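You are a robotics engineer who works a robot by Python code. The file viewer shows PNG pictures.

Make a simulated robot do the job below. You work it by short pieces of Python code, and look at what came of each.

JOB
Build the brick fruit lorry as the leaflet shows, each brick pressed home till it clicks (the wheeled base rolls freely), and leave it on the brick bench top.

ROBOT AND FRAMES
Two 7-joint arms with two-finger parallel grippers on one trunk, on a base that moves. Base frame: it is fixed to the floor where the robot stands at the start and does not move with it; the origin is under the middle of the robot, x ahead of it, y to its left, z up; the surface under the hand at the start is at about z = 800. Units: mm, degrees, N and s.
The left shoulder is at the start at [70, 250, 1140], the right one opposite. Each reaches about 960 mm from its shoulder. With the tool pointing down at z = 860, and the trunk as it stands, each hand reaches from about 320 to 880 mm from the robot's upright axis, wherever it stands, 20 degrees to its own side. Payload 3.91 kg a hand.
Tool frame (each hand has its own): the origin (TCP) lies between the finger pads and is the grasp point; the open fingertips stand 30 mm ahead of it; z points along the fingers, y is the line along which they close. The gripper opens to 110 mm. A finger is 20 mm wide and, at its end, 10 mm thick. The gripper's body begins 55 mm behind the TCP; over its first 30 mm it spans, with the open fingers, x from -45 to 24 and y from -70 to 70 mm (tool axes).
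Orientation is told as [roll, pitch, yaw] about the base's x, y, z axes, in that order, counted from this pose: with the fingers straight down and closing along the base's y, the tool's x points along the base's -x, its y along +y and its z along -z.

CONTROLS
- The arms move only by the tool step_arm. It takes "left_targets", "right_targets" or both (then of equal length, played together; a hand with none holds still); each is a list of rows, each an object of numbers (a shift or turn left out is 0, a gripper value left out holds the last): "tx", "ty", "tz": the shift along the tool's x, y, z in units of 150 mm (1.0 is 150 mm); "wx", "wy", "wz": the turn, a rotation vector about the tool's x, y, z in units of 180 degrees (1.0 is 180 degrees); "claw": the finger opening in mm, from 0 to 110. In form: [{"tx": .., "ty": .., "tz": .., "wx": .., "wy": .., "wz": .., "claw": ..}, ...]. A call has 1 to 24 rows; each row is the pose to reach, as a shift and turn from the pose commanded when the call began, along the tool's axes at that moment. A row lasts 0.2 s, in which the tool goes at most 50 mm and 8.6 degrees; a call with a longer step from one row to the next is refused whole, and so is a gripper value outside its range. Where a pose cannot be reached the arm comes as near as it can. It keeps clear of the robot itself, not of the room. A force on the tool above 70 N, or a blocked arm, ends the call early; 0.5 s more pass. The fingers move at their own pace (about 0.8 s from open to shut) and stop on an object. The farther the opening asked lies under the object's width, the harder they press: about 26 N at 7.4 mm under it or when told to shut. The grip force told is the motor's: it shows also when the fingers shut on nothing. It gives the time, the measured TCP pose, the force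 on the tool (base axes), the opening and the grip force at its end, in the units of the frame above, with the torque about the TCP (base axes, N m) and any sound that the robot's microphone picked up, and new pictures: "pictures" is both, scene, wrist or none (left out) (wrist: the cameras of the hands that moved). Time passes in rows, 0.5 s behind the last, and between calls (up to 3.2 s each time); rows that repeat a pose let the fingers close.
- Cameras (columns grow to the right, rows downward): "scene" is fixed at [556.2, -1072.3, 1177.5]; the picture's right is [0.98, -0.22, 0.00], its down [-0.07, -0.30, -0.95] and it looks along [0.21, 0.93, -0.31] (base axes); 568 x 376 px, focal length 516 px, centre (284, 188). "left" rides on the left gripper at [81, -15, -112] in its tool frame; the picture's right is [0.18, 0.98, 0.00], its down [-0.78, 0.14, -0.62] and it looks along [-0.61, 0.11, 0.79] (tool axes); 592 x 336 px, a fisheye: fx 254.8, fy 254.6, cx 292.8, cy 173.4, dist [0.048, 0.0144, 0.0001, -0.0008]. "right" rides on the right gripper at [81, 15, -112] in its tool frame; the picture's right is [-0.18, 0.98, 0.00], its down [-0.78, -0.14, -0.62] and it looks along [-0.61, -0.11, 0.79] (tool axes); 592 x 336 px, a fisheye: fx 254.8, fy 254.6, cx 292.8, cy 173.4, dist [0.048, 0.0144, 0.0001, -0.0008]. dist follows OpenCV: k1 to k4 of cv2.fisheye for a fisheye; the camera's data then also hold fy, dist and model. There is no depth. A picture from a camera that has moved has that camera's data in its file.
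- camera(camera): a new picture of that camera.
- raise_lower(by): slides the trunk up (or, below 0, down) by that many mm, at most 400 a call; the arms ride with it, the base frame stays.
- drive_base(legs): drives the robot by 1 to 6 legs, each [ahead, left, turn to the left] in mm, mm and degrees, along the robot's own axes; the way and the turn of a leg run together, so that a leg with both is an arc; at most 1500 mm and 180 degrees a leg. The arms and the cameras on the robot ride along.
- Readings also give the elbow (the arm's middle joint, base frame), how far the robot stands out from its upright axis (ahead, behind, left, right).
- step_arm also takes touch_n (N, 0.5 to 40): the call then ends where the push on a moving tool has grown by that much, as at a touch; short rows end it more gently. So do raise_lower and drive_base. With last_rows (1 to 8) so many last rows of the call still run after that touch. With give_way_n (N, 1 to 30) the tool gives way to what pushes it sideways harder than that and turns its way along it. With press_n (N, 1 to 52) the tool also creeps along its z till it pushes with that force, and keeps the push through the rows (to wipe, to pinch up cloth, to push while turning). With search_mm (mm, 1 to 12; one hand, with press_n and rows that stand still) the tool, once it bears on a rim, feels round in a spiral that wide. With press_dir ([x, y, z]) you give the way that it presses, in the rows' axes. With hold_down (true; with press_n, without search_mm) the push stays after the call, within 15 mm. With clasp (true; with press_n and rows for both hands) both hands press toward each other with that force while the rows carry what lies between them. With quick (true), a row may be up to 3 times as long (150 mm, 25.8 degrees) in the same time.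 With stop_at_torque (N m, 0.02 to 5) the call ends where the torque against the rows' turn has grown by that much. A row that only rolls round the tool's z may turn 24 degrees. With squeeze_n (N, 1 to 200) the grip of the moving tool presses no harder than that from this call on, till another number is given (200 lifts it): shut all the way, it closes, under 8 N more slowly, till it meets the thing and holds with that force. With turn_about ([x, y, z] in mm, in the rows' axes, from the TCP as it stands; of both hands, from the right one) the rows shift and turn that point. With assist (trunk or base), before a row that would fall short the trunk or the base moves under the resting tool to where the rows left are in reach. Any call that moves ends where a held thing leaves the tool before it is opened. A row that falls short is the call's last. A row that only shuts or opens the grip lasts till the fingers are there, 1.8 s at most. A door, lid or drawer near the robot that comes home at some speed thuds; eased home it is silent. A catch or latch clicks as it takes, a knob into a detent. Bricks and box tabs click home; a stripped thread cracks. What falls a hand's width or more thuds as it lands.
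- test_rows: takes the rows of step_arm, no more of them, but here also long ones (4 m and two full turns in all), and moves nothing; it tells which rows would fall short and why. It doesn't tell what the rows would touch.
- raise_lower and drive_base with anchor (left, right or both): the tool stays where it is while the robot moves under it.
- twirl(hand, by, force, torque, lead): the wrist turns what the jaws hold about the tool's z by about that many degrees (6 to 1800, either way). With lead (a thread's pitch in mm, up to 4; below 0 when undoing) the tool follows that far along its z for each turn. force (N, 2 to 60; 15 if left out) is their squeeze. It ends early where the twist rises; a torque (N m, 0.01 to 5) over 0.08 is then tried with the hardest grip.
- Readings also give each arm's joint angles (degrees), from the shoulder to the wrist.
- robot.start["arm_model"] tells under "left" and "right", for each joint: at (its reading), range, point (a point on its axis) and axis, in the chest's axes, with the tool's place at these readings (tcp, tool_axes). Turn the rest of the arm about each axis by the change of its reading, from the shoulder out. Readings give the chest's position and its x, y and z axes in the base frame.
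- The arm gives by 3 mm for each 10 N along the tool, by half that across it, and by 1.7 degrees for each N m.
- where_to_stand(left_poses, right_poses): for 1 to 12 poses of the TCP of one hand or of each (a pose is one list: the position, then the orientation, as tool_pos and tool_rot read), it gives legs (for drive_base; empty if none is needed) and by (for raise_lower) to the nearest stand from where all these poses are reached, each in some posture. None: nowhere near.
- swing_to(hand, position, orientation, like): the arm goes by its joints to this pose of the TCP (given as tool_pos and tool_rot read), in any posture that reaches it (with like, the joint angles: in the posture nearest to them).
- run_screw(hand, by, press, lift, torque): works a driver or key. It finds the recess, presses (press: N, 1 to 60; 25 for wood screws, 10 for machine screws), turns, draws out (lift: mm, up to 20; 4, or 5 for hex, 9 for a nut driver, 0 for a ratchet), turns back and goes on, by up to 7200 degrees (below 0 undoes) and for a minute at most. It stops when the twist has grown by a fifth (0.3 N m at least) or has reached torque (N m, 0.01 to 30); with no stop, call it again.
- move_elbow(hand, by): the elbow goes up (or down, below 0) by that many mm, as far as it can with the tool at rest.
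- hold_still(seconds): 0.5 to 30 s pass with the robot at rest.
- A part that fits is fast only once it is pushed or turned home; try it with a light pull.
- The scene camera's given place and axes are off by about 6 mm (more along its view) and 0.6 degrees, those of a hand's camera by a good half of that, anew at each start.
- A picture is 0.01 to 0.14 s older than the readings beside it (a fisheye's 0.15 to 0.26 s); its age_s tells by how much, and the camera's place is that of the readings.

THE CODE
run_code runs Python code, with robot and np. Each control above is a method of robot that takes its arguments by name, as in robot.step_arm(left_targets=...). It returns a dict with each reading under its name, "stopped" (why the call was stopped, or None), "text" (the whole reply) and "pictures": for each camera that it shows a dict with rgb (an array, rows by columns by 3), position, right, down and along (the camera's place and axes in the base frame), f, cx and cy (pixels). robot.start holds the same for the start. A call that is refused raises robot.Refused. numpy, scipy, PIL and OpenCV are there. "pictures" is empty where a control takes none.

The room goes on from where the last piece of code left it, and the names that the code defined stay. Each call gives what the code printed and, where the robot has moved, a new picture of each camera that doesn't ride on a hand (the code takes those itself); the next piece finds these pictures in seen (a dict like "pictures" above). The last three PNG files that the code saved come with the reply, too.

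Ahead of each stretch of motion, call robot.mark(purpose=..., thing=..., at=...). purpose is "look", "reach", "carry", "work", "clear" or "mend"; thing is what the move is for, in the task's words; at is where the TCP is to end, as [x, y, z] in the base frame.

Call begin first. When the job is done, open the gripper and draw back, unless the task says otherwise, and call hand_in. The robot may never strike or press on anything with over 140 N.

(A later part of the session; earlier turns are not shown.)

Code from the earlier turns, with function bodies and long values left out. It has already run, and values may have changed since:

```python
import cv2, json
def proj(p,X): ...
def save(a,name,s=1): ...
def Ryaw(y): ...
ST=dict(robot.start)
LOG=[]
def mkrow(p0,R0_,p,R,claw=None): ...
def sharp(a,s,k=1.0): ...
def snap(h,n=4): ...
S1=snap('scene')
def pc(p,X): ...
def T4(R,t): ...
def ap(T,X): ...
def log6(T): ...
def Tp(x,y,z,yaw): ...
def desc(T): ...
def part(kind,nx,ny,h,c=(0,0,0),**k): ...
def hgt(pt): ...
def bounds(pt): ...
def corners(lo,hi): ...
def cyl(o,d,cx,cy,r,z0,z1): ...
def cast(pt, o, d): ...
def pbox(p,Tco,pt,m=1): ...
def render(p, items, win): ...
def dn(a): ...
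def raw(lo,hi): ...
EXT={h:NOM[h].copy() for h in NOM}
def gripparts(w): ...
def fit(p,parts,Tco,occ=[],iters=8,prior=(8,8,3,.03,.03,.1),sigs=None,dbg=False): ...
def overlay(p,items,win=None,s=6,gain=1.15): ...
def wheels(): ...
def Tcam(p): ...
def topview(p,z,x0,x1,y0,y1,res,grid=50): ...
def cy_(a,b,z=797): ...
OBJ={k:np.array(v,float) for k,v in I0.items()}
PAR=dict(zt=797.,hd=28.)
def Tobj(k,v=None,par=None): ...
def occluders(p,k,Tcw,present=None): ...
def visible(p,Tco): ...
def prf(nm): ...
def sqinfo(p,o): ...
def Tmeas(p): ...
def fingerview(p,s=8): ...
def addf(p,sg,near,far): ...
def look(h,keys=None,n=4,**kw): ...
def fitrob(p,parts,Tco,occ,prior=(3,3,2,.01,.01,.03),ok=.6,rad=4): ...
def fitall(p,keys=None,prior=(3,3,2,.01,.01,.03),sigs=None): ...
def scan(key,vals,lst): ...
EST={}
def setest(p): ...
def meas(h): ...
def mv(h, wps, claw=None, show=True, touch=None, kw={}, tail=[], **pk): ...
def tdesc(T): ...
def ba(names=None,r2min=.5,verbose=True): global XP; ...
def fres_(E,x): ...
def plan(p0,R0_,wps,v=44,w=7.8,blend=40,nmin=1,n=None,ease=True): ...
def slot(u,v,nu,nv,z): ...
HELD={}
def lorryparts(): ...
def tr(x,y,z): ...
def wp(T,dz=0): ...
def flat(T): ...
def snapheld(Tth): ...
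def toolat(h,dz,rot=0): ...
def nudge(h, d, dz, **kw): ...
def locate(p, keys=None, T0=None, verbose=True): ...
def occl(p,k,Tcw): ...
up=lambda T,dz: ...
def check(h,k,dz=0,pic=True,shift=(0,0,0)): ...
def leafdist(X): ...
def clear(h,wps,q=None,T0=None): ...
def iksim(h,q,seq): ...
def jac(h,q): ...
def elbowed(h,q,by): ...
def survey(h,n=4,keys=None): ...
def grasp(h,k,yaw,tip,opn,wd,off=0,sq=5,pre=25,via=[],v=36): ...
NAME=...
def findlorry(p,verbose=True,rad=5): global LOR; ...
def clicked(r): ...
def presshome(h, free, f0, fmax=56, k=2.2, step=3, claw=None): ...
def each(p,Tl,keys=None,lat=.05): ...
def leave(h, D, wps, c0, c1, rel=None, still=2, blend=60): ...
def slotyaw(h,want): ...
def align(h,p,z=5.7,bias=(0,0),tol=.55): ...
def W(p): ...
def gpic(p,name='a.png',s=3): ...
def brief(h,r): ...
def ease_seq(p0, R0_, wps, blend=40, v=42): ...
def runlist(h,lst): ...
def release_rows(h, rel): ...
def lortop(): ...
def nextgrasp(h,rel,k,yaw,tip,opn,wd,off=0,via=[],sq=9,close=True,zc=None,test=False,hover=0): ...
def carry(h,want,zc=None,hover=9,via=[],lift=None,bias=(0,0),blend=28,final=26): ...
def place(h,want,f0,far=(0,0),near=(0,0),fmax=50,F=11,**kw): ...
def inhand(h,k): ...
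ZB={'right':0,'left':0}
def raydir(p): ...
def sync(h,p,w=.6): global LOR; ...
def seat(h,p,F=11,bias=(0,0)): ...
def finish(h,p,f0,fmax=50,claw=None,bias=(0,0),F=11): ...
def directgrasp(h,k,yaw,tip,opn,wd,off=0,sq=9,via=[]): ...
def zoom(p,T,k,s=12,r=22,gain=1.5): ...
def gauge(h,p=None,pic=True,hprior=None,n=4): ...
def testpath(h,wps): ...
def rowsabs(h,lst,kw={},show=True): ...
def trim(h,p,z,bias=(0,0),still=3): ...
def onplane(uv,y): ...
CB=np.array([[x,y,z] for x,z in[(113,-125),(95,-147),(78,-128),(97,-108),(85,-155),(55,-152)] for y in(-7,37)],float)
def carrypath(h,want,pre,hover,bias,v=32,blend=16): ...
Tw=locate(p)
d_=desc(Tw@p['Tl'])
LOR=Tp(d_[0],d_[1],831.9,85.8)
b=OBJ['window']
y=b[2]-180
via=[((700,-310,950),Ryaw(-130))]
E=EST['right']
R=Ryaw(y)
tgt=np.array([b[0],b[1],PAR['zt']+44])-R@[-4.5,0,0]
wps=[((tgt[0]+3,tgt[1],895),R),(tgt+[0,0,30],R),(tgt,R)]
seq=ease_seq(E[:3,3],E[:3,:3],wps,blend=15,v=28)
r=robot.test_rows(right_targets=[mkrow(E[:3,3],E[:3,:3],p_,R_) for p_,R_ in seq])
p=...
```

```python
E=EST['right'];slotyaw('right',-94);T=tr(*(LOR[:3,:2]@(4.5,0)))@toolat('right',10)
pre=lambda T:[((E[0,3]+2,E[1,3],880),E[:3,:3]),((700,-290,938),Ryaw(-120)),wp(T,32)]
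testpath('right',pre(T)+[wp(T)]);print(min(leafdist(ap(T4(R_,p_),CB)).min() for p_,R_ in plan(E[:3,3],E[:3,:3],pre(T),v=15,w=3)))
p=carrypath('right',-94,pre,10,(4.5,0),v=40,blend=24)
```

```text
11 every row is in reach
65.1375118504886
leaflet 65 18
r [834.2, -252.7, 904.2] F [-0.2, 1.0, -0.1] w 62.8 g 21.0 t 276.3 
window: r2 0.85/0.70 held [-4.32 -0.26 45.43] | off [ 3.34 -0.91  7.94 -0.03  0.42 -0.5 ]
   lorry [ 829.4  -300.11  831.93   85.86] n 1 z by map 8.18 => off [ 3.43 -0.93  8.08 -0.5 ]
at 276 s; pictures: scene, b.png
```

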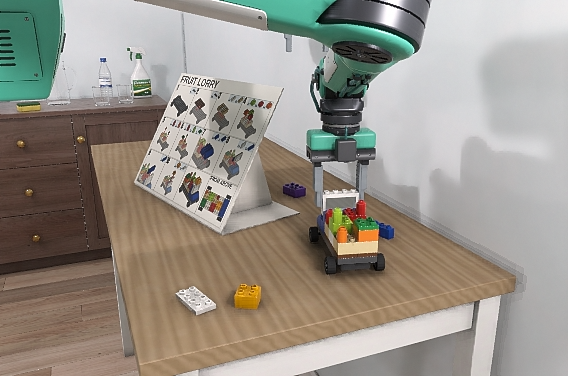

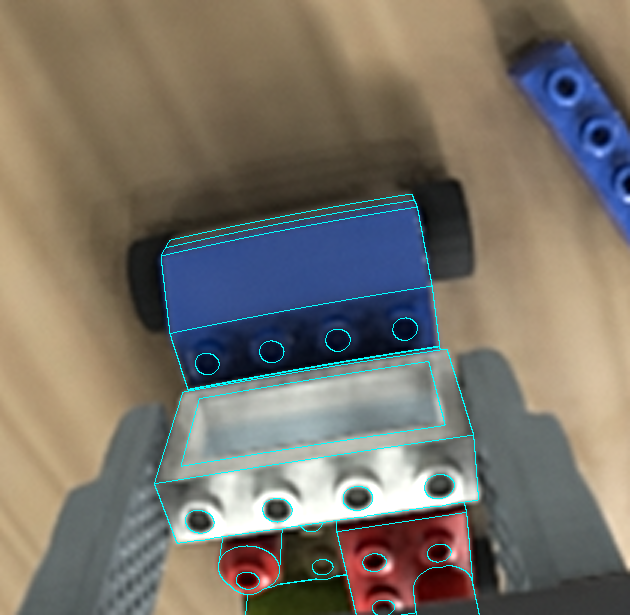

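```python
trim('right',p,6.2,bias=(-.6,0));p=gauge('right',pic=False);sync('right',p)
if np.abs(p['d'][:2]).max()>.8: trim('right',p,6.0,bias=(-.2,0));p=gauge('right',pic=False);sync('right',p)
if np.abs(p['d'][:2]).max()<.8: p=seat('right',p,F=8,bias=(min(p['d'][0]-.4,-.3),0));print(p['d'])
```

```text
r [833.7, -254.5, 903.8] F [-0.9, -0.6, -0.2] w 62.8 g 21.9 t 277.4 
window: r2 0.85/0.72 held [-4.28 -0.23 45.42] | off [-0.11 -0.2   7.46 -0.08  0.46  0.15]
   lorry [ 829.17 -300.09  831.68   85.67] n 1 z by map 7.42 => off [-0.12 -0.2   7.44  0.15]
r [832.2, -256.0, 899.0] F [0.7, 0.0, 6.4] w 62.8 g 21.9 t 278.9 
window: r2 0.85/0.70 held [-4.39 -0.29 45.42] | off [-0.36  0.33  2.3   0.17  0.36 -0.11]
[-0.37  0.33  2.28  0.17  0.36 -0.11]
at 279 s; pictures: scene
```

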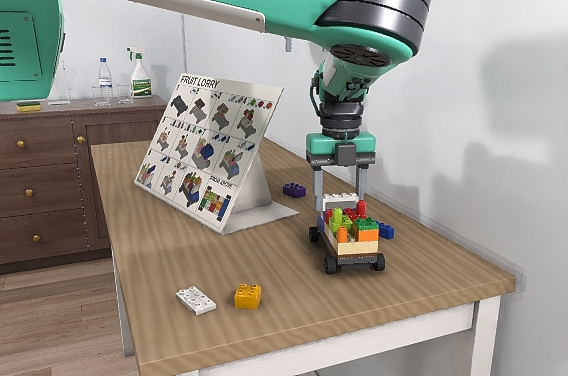

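```python
ok,D=presshome('right',2.2,7.5,fmax=24);p=gauge('right',pic=False);print(ok)
if ok:
    b=OBJ['blue1a'];via=[((885,-245,945),Ryaw(-50))]
    E=EST['right'];wps=[((E[0,3],E[1,3],950),E[:3,:3])]+via+[((b[0],b[1],940),Ryaw(b[2])),((b[0],b[1],840),Ryaw(b[2]))]
    clear('right',wps);print(min(leafdist(ap(T4(R_,p_),CB)).min() for p_,R_ in plan(E[:3,3],E[:3,:3],wps,v=15,w=3)))
```

```text
r [832.3, -255.7, 895.9] F [-0.1, -0.5, 11.9] w 62.8 g 21.5 t 279.8 
  >> heard: click
window: r2 0.84/0.73 held [-4.65 -0.34 45.44] | off [-0.7   0.4  -0.87  0.45  0.71 -0.24]
True
right forearm axis-leaflet min 172 end 202 hand min 70 end q [  74.   18. -104.   69.  -98.   67. -143.] elbow [ 754. -521. 1176.] err 0.0
67.55577371225955
at 280 s; pictures: scene
```

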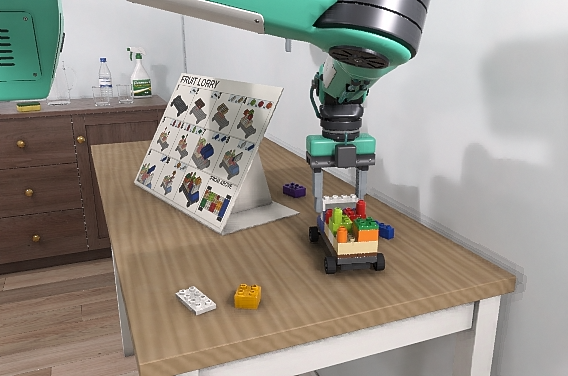

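```python
p=nextgrasp('right',72,'blue1a',b[2],9.6,77,63.8,off=4.8,via=via)
o=findlorry(p)
```

```text
r [836.4, -254.6, 942.2] F [0.0, -0.7, 0.0] w 71.8 g 0.1 t 281.8 
r [925.8, -222.2, 839.3] F [0.0, -0.1, -0.3] w 62.5 g 26.4 t 287.8 
R30 tool [ 926.12 -222.56  839.39    0.02    0.14   26.99] aim [ 926.69 -223.06  839.45] 1 | held r2 0.77 [ 3.51 -0.2  39.69  0.05 -1.11  0.15] by map [ 4.8   0.   39.54]
lorry r2 0.77 [ 828.76 -299.18  832.55    0.18    0.19   85.6 ]
at 288 s; pictures: scene, a.png
```

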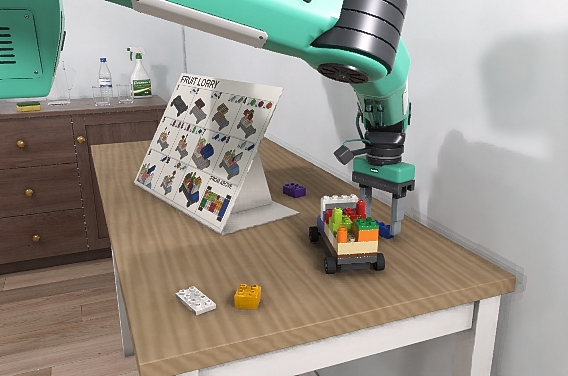

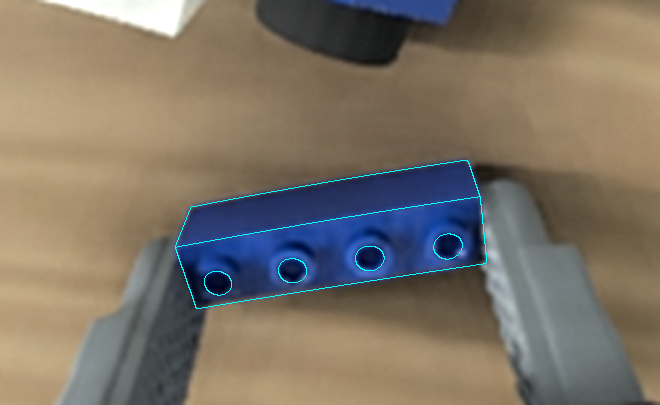

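```python
E=EST['right'];LOR=Tp(829.1,-299.8,831.9,85.7)
pre=lambda T:[((E[0,3],E[1,3],935),Ryaw(20)),((880,-255,956),Ryaw(-50)),wp(T,32)]
p=carrypath('right',-94,pre,15,(-5,0),v=40,blend=22)
```

```text
leaflet 74 23
r [830.8, -285.3, 925.2] F [-1.2, 0.1, 0.0] w 62.5 g 25.4 t 293.6 
blue1a: r2 0.69/0.77 held [ 3.84 -0.14 39.68] | off [-5.03  0.4  15.36  0.05  0.37  0.16]
   lorry [ 828.86 -299.91  832.2    85.72] n 1 z by map 15.89 => off [-4.86  0.36 15.68  0.16]
at 294 s; pictures: scene, b.png
```

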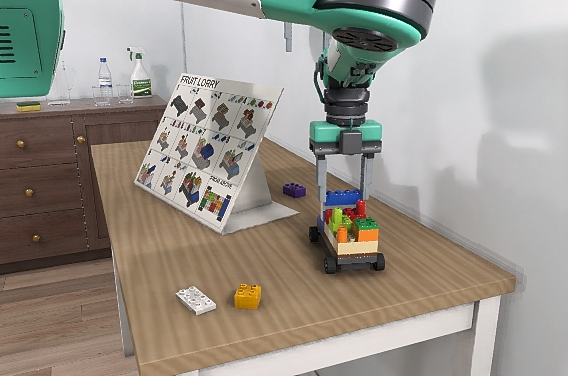

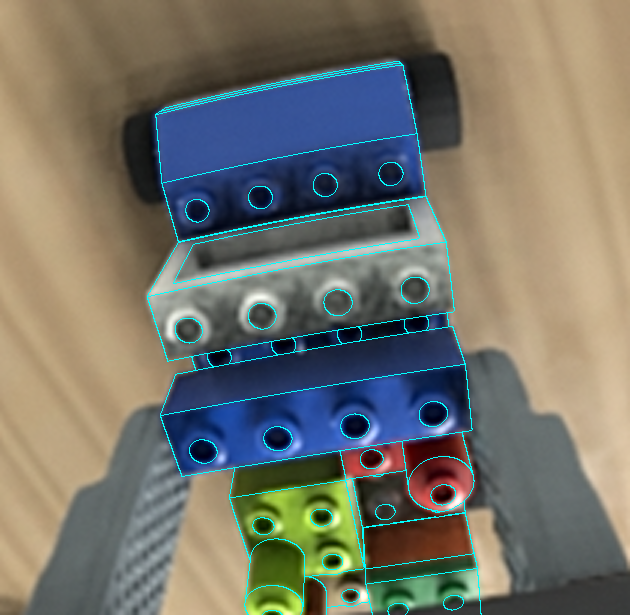

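```python
trim('right',p,9,bias=(1.1,0));p=gauge('right',pic=False);sync('right',p)
```

```text
r [831.0, -276.3, 917.6] F [-0.5, 0.7, 0.6] w 62.5 g 25.6 t 294.7 
blue1a: r2 0.76/0.77 held [ 4.1  -0.16 39.45] | off [-0.04 -0.15  8.6   0.25  0.02  0.16]
   lorry [ 829.23 -298.56  831.92   85.75] n 1 z by map 8.6 => off [-0.04 -0.15  8.6   0.16]
at 295 s; pictures: scene
```

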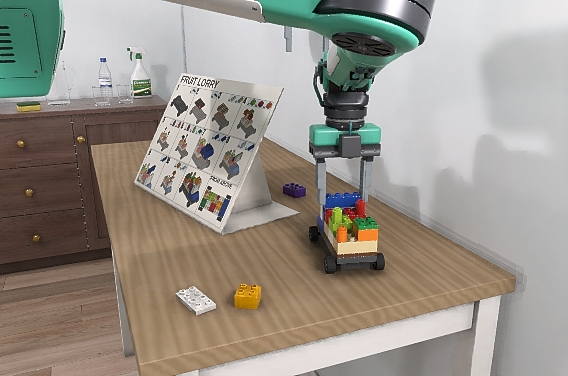

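```python
h='right';robot.mark(purpose='work',thing=NAME['blue1a'],at=(EST[h][:3,3]-[0,0,8.6]).tolist())
T=nudge(h,[-.25,-.12,0,0,0,.1],-.6);u_=LOR[:3,0]
rowsabs(h,[(T,None)]+[(tr(*(u_*du))@up(T,-z),None) for du,z in[(.15,1.4),(.3,2.8),(.4,4.4),(.4,6.2),(.4,8),(.4,8)]])
p=gauge(h,pic=False)
```

```text
r [831.6, -278.5, 911.0] F [0.1, -0.5, 7.0] w 62.5 g 25.7 t 296.5 
blue1a: r2 0.79/0.73 held [ 4.05 -0.19 39.5 ] | off [-0.26  0.06  2.35  0.09 -0.13 -0.09]
at 296 s; pictures: scene
```

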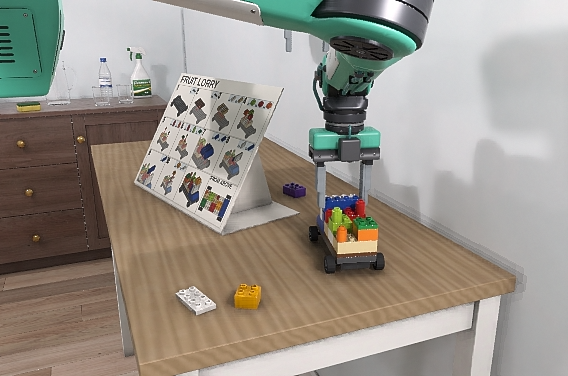

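```python
ok,D=presshome('right',2.2,7,fmax=24);p=gauge('right',pic=False);print(ok)
def reachrows(h,Eu,k,yaw,tip,off,pre):
    b=OBJ[k];R=Ryaw(yaw);tgt=np.array([b[0],b[1],PAR['zt']+30+tip])-R@[off,0,0]
    return tgt,ease_seq(Eu[:3,3],Eu[:3,:3],pre(tgt,R)+[(tgt,R)],blend=24)
def testseq(h,seq):
    E=EST[h];r=robot.test_rows(**{h+'_targets':[mkrow(E[:3,3],E[:3,:3],p_,R_) for p_,R_ in seq[:24]]});print(len(seq),r['text'][:300],round(min(leafdist(ap(T4(R_,p_),CB)).min() for p_,R_ in seq)));return 'every row' in r['text']
Eu=up(EST['right'],ST['right_contact_force'][2]/2.2)
prew=lambda t,R:[((Eu[0,3],Eu[1,3],955),Eu[:3,:3]),((720,-335,945),Ryaw(-122)),((t[0],t[1],875),R)]
tgt,seq=reachrows('right',Eu,'wplate',OBJ['wplate'][2]-180,1.9,0,prew);testseq('right',seq)
```

```text
r [831.4, -277.3, 909.2] F [-0.9, 0.8, 9.9] w 62.5 g 25.5 t 297.3 
  >> heard: click
blue1a: r2 0.80/0.80 held [ 4.07 -0.2  39.49] | off [-0.22  0.1  -0.84  0.22 -0.29 -0.25]
True
15 every row is in reach 92
at 297 s; pictures: scene
```

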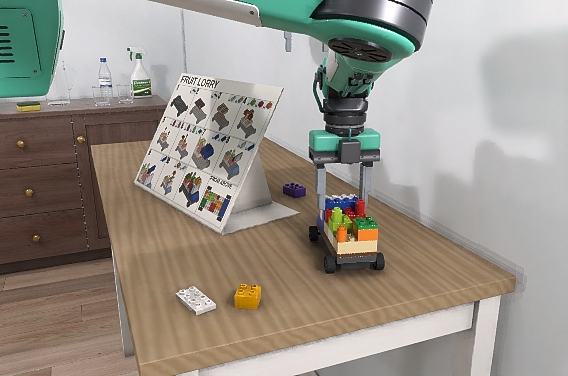

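```python
def fetch(h,rel,k,yaw,tip,opn,wd,sq,pre,off=0):
    prev=HELD[h][0];lst,Eu=release_rows(h,rel);tgt,seq=reachrows(h,Eu,k,yaw,tip,off,pre)
    i0=next(i for i,(p_,R_) in enumerate(seq) if p_[2]>lortop()+38);rows=[(T4(R_,p_),rel if i<=i0 else opn) for i,(p_,R_) in enumerate(seq)]
    robot.mark(purpose='clear',thing=NAME[prev],at=seq[i0][0].tolist());runlist(h,lst+rows[:i0+1])
    robot.mark(purpose='reach',thing=NAME[k],at=tgt.tolist());T=rows[-1][0];runlist(h,rows[i0+1:]+[(T,opn)]+[(T,wd-sq)]*3);return inhand(h,k)
p=fetch('right',72,'wplate',OBJ['wplate'][2]-180,1.9,78,63.8,6,prew)
```

```text
r [823.3, -281.3, 950.1] F [0.9, 0.4, 0.1] w 72.4 g 0.0 t 299.4 
r [569.7, -408.8, 832.1] F [-0.1, -0.5, 1.6] w 63.3 g 16.0 t 303.5 
R31 tool [ 569.31 -407.77  831.59   -0.28   -0.04 -155.39] aim [ 569.84 -406.42  831.75] 1 | held r2 0.82 [   1.15    0.12   31.5     0.32    0.87 -179.81] by map [ 0.    0.   31.74]
at 303 s; pictures: scene, a.png
```

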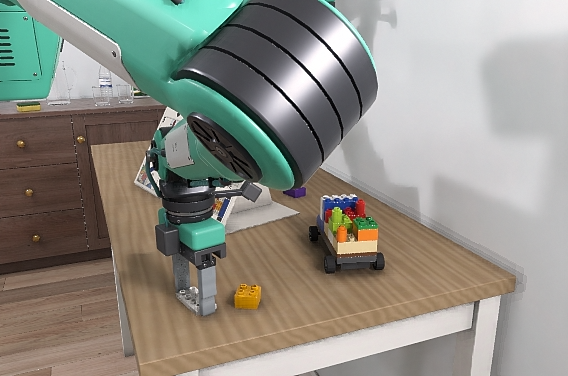

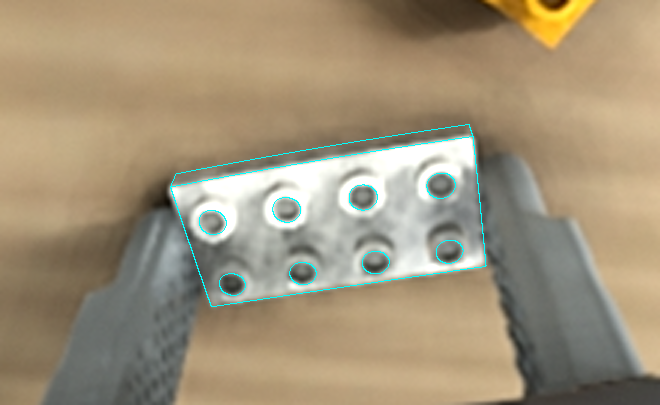

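```python
E=EST['right'];LOR=Tp(829.2,-299,831.9,85.75)
pre=lambda T:[((E[0,3],E[1,3],868),E[:3,:3]),((720,-325,950),Ryaw(-115)),wp(T,24)]
p=carrypath('right',-94,pre,10,(0,0),v=40,blend=24)
if min(p['r2'])>.55: p=align('right',p,z=6.2)
```

```text
leaflet 85 15
r [830.3, -267.5, 932.3] F [0.1, 0.4, -0.2] w 63.3 g 15.7 t 307.1 
wplate: r2 0.82/0.80 held [ 1.15 -0.07 31.48] | off [-0.8   0.32 10.2  -0.28  1.43 -0.26]
   lorry [ 828.24 -296.34  831.71   85.81] n 0 z by map 10.15 => off [-0.82  0.33 10.17 -0.26]
r [831.5, -265.4, 927.0] F [-0.1, 0.3, -0.6] w 63.3 g 15.3 t 308.2 
wplate: r2 0.82/0.78 held [ 0.96 -0.1  31.62] | off [ 0.61 -0.32  5.55 -0.1   1.86  0.21]
   lorry [ 828.61 -296.29  831.78   85.78] n 0 z by map 5.76 => off [ 0.69 -0.33  5.67  0.21]
at 308 s; pictures: scene, b.png
```

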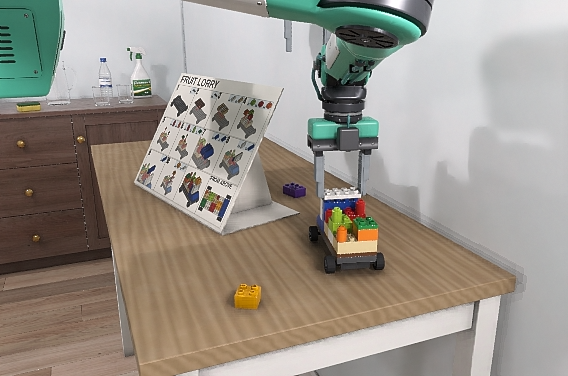

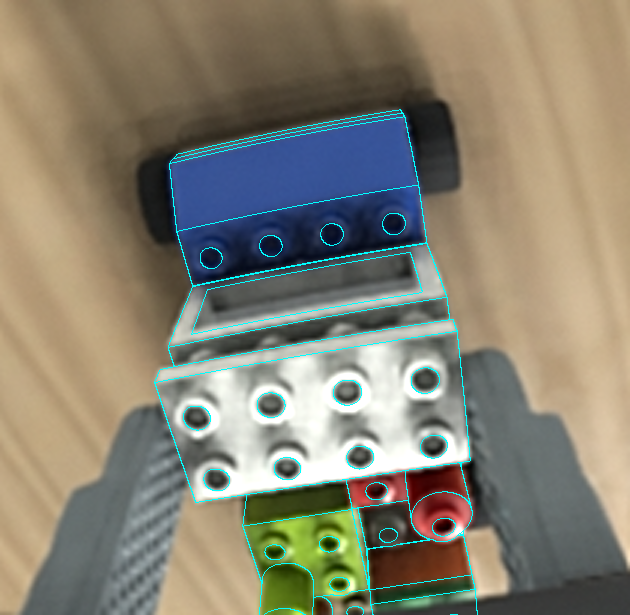

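```python
p=seat('right',p,F=10,bias=(-.1,0));print(p['d'])
```

```text
r [832.2, -266.9, 925.5] F [0.0, 1.3, 9.1] w 63.3 g 15.7 t 309.8 
wplate: r2 0.81/0.76 held [ 0.97 -0.08 31.63] | off [ 0.15 -0.7   3.74 -0.11  1.39  0.31]
[ 0.23 -0.72  3.87 -0.11  1.39  0.31]
at 310 s; pictures: scene
```

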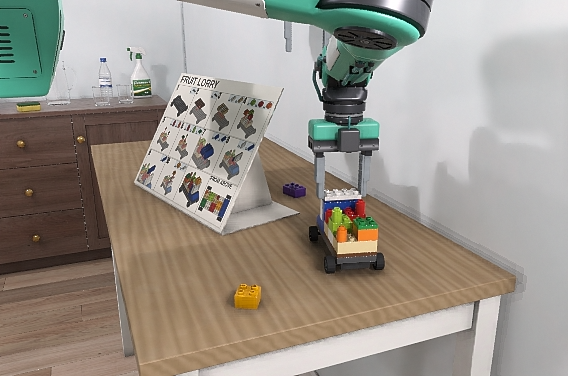

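```python
h='right';robot.mark(purpose='mend',thing=NAME['wplate'],at=toolat(h,0)[:3,3].tolist())
E=EST[h];T=up(nudge(h,[.15,-.75,0,0,0,.2],0),4.2)
rowsabs(h,[(up(E,2.5),None),(up(E,4.2),None),(T,None),(T,None),(T,None)])
p=gauge(h,pic=False)
```

```text
r [831.4, -266.8, 925.1] F [-0.4, 0.2, -1.9] w 63.3 g 15.3 t 310.9 
wplate: r2 0.80/0.77 held [ 0.91 -0.09 31.71] | off [-0.05 -0.01  2.96  0.12  1.79 -0.16]
at 311 s; pictures: scene
```

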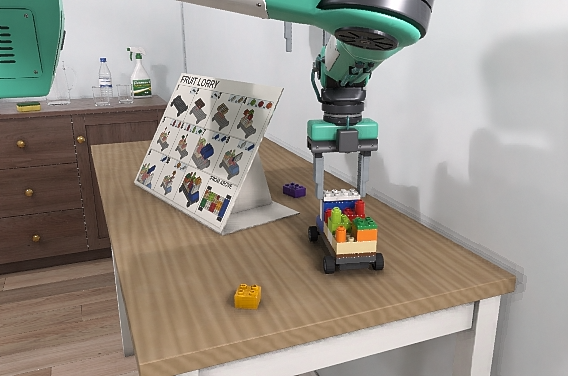

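```python
robot.mark(purpose='work',thing=NAME['wplate'],at=toolat(h,0)[:3,3].tolist())
ok,D=presshome('right',3.3,23,fmax=34,claw=54);p=gauge('right');print(ok)
```

```text
r [831.2, -264.6, 920.6] F [-2.3, 0.1, 21.7] w 62.9 g 25.3 t 312.1 
  >> heard: click
wplate: r2 0.81/0.76 held [ 1.21 -0.09 31.25] | off [ 0.29 -0.1  -0.48 -0.06  1.3   0.02]
True
at 312 s; pictures: scene, a.png
```

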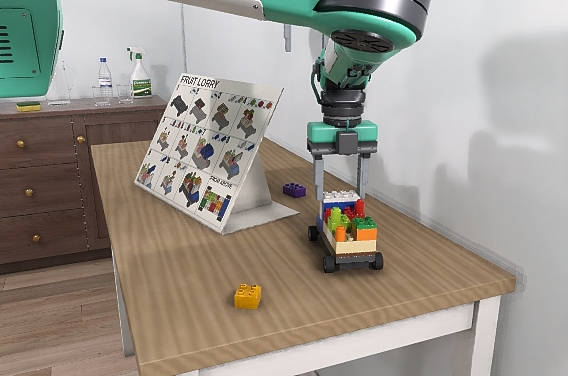

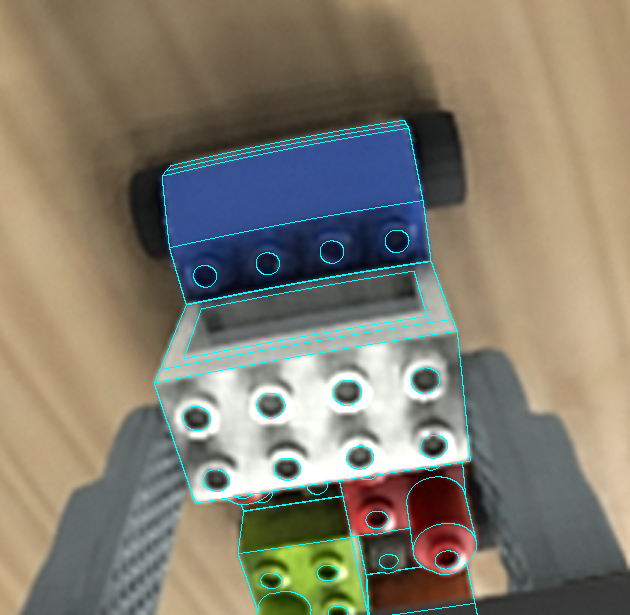

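```python
Eu=up(EST['right'],ST['right_contact_force'][2]/2.2)
prey=lambda t,R:[((Eu[0,3],Eu[1,3],958),Eu[:3,:3]),((735,-345,948),Ryaw(-104)),((t[0],t[1],885),R)]
tgt,seq=reachrows('right',Eu,'yellow',OBJ['yellow'][2]-90,7.5,0,prey)
if testseq('right',seq):
    p=fetch('right',72,'yellow',OBJ['yellow'][2]-90,7.5,48,31.8,9,prey)
    o=findlorry(p)
    E=EST['right']
    pre=lambda T:[((E[0,3],E[1,3],880),E[:3,:3]),((745,-330,962),Ryaw(-100)),wp(T,22)]
    p=carrypath('right',-94,pre,10,(0,0),v=40,blend=24)
    if min(p['r2'])>.55: p=align('right',p,z=6.2,tol=.4)
```

```text
13 every row is in reach 83
r [816.4, -278.5, 957.0] F [-0.4, 0.1, 0.1] w 71.9 g 0.1 t 314.4 
r [642.9, -425.2, 839.7] F [0.1, 0.3, 1.0] w 30.7 g 25.9 t 318.5 
R32 tool [ 643.36 -425.33  839.2    -0.23   -0.04 -110.51] aim [ 643.14 -425.02  837.35] 0 | held r2 0.73 [  0.99  -0.08  39.44   0.68  -0.06 -89.58] by map [ 0.    0.   39.35]
lorry not seen
leaflet 84 13
r [832.7, -265.0, 943.1] F [-0.1, 0.6, -0.7] w 30.4 g 25.7 t 321.8 
yellow: r2 0.67/0.78 held [ 1.01 -0.07 39.39] | off [ 1.31 -1.62  9.11 -0.66  0.25  0.16]
   lorry [ 827.55 -297.29  831.55   85.36] n 0 z by map 8.78 => off [ 1.19 -1.6   8.91  0.16]
r [829.4, -264.6, 942.4] F [-0.8, 0.9, 0.3] w 30.4 g 25.6 t 322.9 
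yellow: r2 0.69/0.78 held [ 1.05 -0.09 39.41] | off [ 0.55  0.3   6.68 -0.7   0.34  0.24]
   lorry [ 826.37 -296.86  832.43   85.34] n 0 z by map 7.35 => off [0.78 0.25 7.08 0.24]
r [831.1, -266.6, 939.1] F [-0.2, 0.9, 0.5] w 30.4 g 25.9 t 324.0 
yellow: r2 0.70/0.74 held [ 1.08 -0.08 39.39] | off [-0.03 -0.41  4.87 -0.54  0.53 -0.27]
   lorry [ 827.94 -296.45  830.92   85.35] n 0 z by map 4.14 => off [-0.29 -0.36  4.43 -0.27]
at 324 s; pictures: scene, a.png, b.png
```

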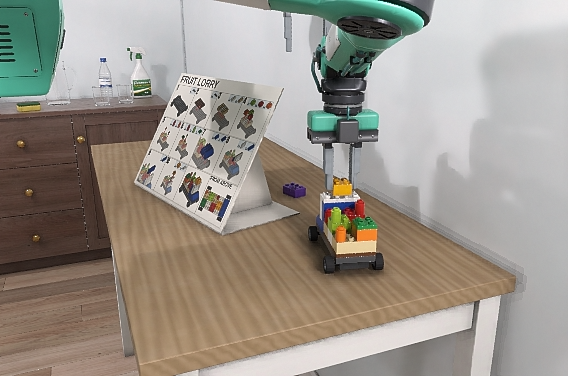

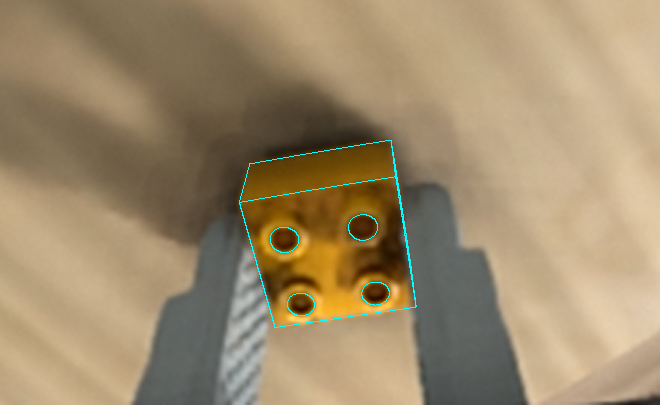

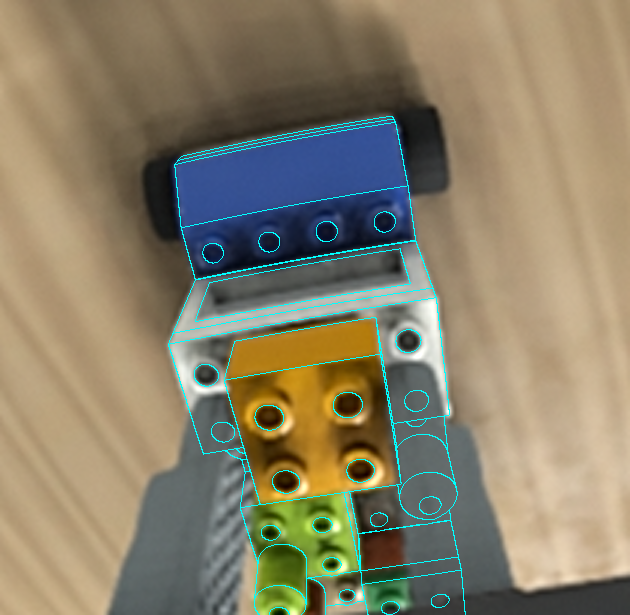

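```python
p['d'][:3]=[-.1,-.4,4.8];ZB['right']=0
p=seat('right',p,F=8);print(p['d'])
if p['d'][2]<3.4 and np.abs(p['d'][:2]).max()<.7 and not clicked(p['r']):
    ok,D=presshome('right',max(p['d'][2],1),6.5,fmax=22);p=gauge('right');print(ok)
```

```text
r [830.6, -265.3, 939.2] F [-0.2, 0.1, 8.5] w 30.4 g 25.4 t 325.5 
yellow: r2 0.70/0.74 held [ 1.14 -0.07 39.33] | off [ 0.15  0.76  3.6  -0.55  0.43 -0.28]
[ 0.15  0.76  3.6  -0.55  0.43 -0.28]
at 326 s; pictures: scene
```

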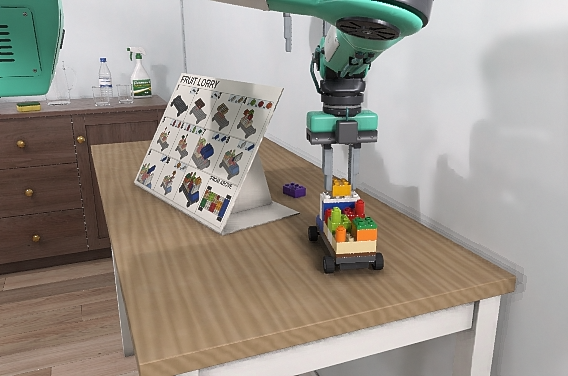

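```python
h='right';robot.mark(purpose='mend',thing=NAME['yellow'],at=toolat(h,0)[:3,3].tolist())
E=EST[h];T=up(nudge(h,[.1,.7,0,0,0,-.15],0),3.2)
rowsabs(h,[(up(E,2),None),(up(E,3.2),None),(T,None),(T,None),(T,None)])
p=gauge(h,pic=False)
```

```text
r [830.7, -265.6, 937.9] F [0.1, -0.1, -0.7] w 30.4 g 25.8 t 326.6 
yellow: r2 0.70/0.75 held [ 1.1  -0.09 39.37] | off [-0.27 -0.    3.46 -0.52  0.42  0.09]
at 327 s; pictures: scene
```

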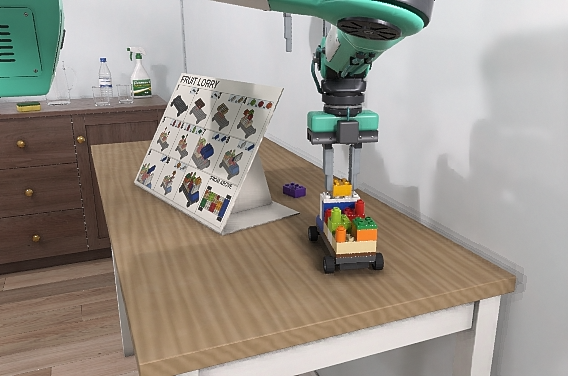

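```python
robot.mark(purpose='work',thing=NAME['yellow'],at=toolat(h,0)[:3,3].tolist())
ok,D=presshome('right',3.5,13,fmax=20);p=gauge('right');print(ok)
```

```text
r [830.5, -264.1, 936.1] F [0.5, -0.3, 12.6] w 30.5 g 26.2 t 327.4 
  >> heard: click
yellow: r2 0.70/0.74 held [ 1.12 -0.1  39.31] | off [-0.27  0.05  2.01 -0.59  0.48  0.28]
True
at 327 s; pictures: scene, a.png
```

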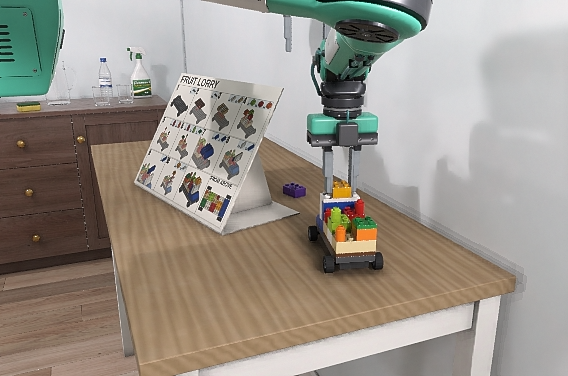

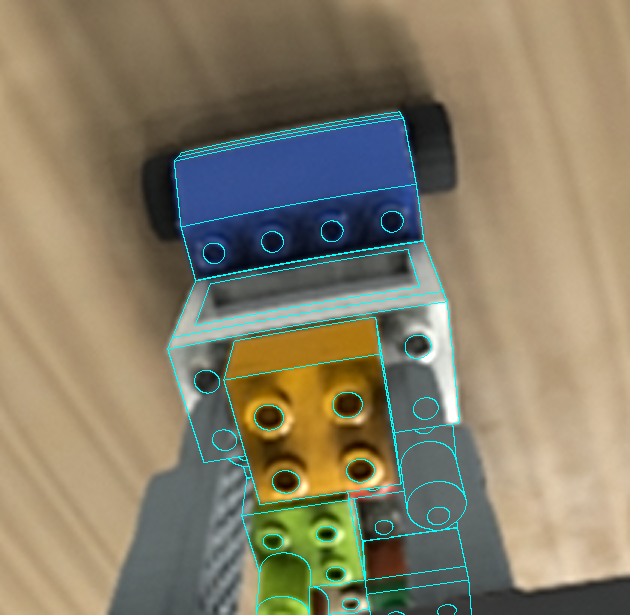

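```python
E=EST['right'];rowsabs('right',[(up(E,-1.5),None),(up(E,-2.5),None),(up(E,-2.5),None),(up(E,-2.5),None)]);p=gauge('right',pic=False)
```

```text
r [830.5, -264.0, 936.1] F [-0.6, -0.9, 17.1] w 30.7 g 25.1 t 328.3 
yellow: r2 0.72/0.76 held [ 0.85 -0.14 39.54] | off [-0.64  0.11 -0.8  -0.57  0.51  0.3 ]
at 328 s; pictures: scene
```

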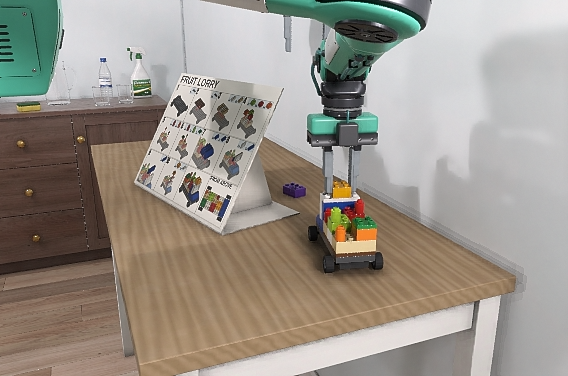

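```python
lst,Eu=release_rows('right',42)
wps=[((Eu[0,3],Eu[1,3],990),Eu[:3,:3]),((690,-345,1000),Ryaw(-94))]
seq=plan(Eu[:3,3],Eu[:3,:3],wps,blend=28);print(min(leafdist(ap(T4(R_,p_),CB)).min() for p_,R_ in seq))
robot.mark(purpose='clear',thing='lorry',at=[690,-345,1000])
rows=[(T4(R_,p_),42 if i<2 else 90) for i,(p_,R_) in enumerate(seq)]
runlist('right',lst+rows+[rows[-1]]*2)
p=snap('right',10);p['Tw']=Tmeas(p)@EXT['right'];o=findlorry(p);each(p,o['T'])
c=pc(p,ap(o['T'],[0,0,35])).astype(int);print(c)
a=sharp(p['rgb'],1)[max(c[1]-100,0):c[1]+95,c[0]-95:c[0]+95]*1.2;save(np.rot90(a,-1),'a.png',5)
S5=snap('scene',8);save(S5['rgb'][165:285,290:400],'b.png',8)
```

```text
85.96692900981782
r [688.3, -347.9, 1002.2] F [1.1, 0.2, 0.4] w 89.6 g 0.0 t 331.2 
lorry r2 0.74 [ 828.87 -297.45  830.47    0.27    0.05   85.63]
{'tan1': (0.66, 261, [0.0, -0.0, 1.14]), 'white': (0.6, 453, [0.0, -0.0, 1.07]), 'tan2': (0.75, 408, [0.0, -0.0, 0.75]), 'orange': (0.91, 105, [0.0, -0.0, -2.18]), 'red': (0.81, 697, [-0.01, 0.0, -0.27]), 'lime': (0.68, 595, [0.01, -0.0, -0.36]), 'oround': (0.89, 233, [-0.0, 0.0, 0.31]), 'rround1': (0.85, 149, [0.01, -0.0, -0.44]), 'rround2': (0.93, 389, [-0.03, 0.0, -0.02]), 'lround': (0.92, 181, [-0.0, 0.0, -0.44]), 'green': (0.85, 954, [0.01, -0.01, 0.16])}
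[417  11]
at 331 s; pictures: scene, a.png, b.png
```

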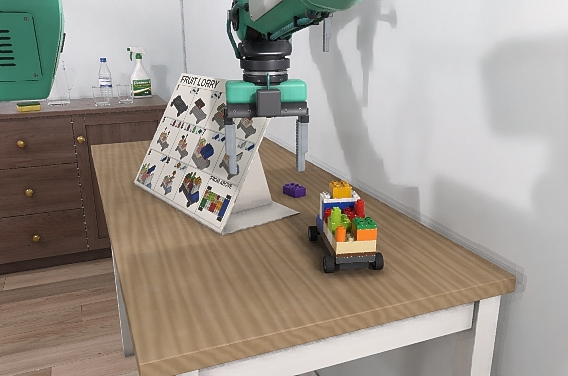

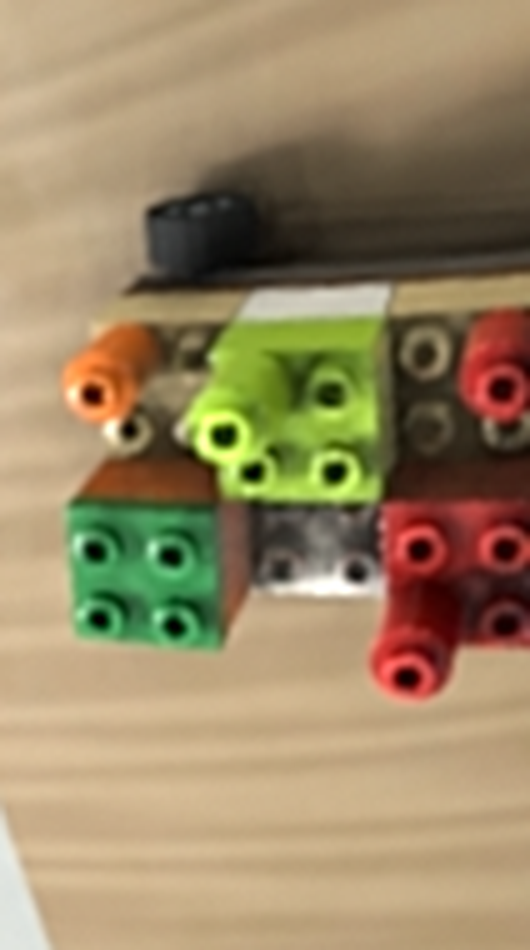

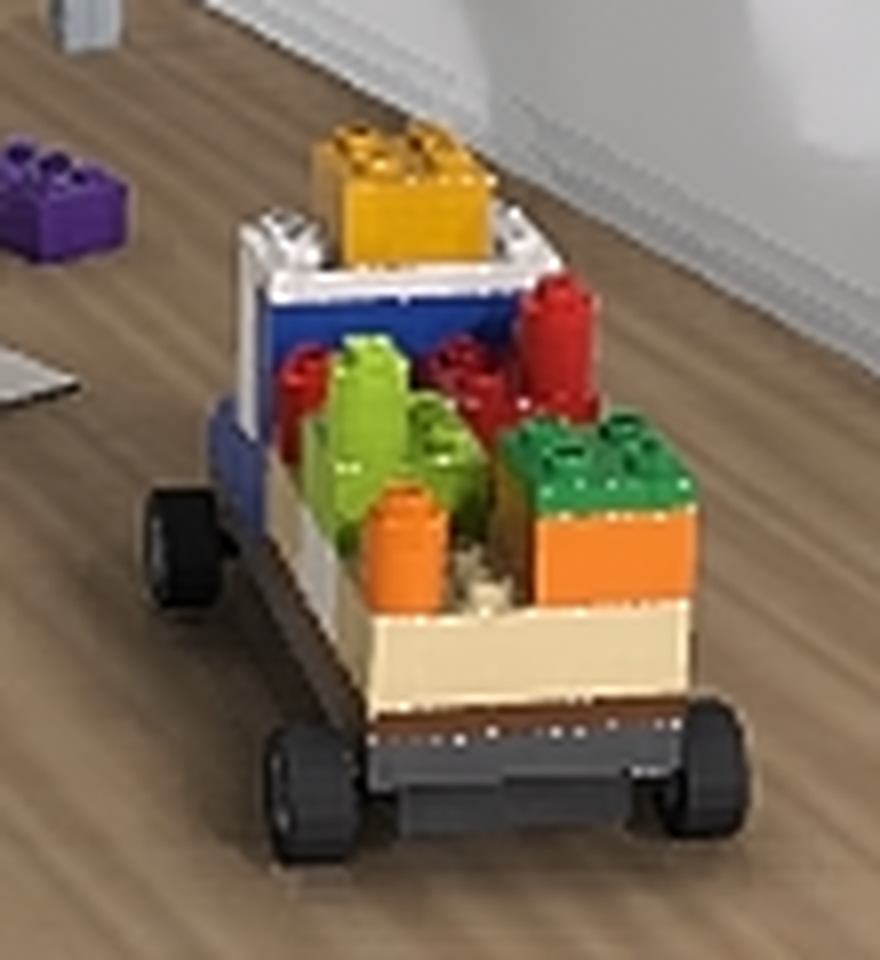

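```python
for nm,(y0,y1,x0,x1) in dict(leaflet=(176,232,165,235),stand=(196,236,235,300),purple=(180,199,280,305)).items():
    a=S1['rgb'][y0:y1,x0:x1].mean(2);b_=S5['rgb'][y0:y1,x0:x1].mean(2);print(nm,np.round(cv2.phaseCorrelate(a,b_)[0],2))
pl_=snap('left',8);c=proj(pl_,ap(LOR,[0,0,35])).astype(int);print(c,ST['left_width'],ST['right_width'])
save(pl_['rgb']*1.15,'a.png',2.5)
print(sum('click' in l['text'] for l in LOG),'clicks;',{x for l in LOG for x in l['text'].split('\n') if 'heard' in x})
```

```text
leaflet [-0.04  0.03]
stand [-0.1  -0.06]
purple [ 0.62 -0.3 ]
[ 346 -190] 72.4 89.6
20 clicks; {'heard: click'}
at 331 s; pictures: a.png
```

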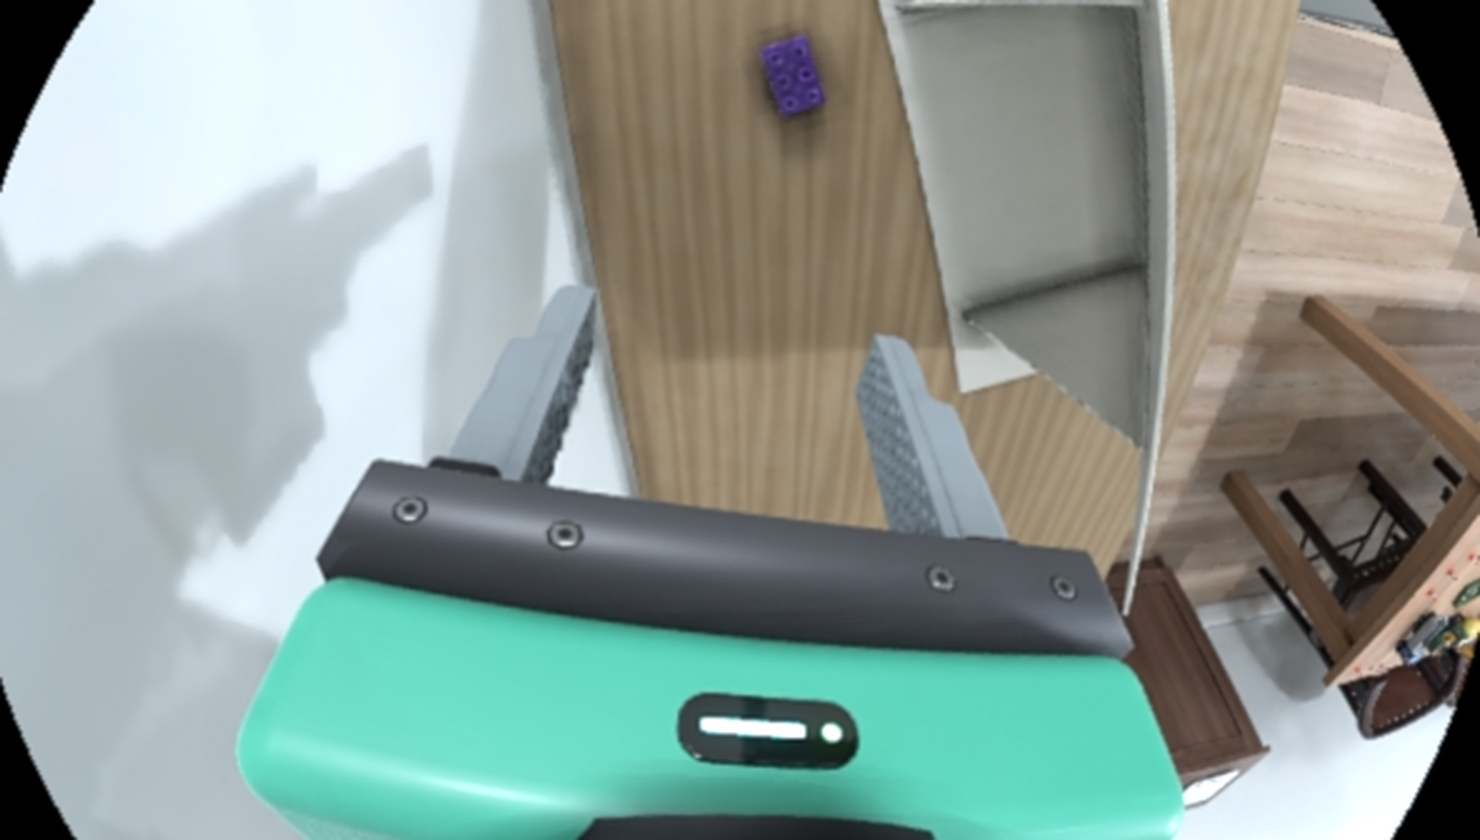

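Request:
hand_in()

```text
Handed in.
```

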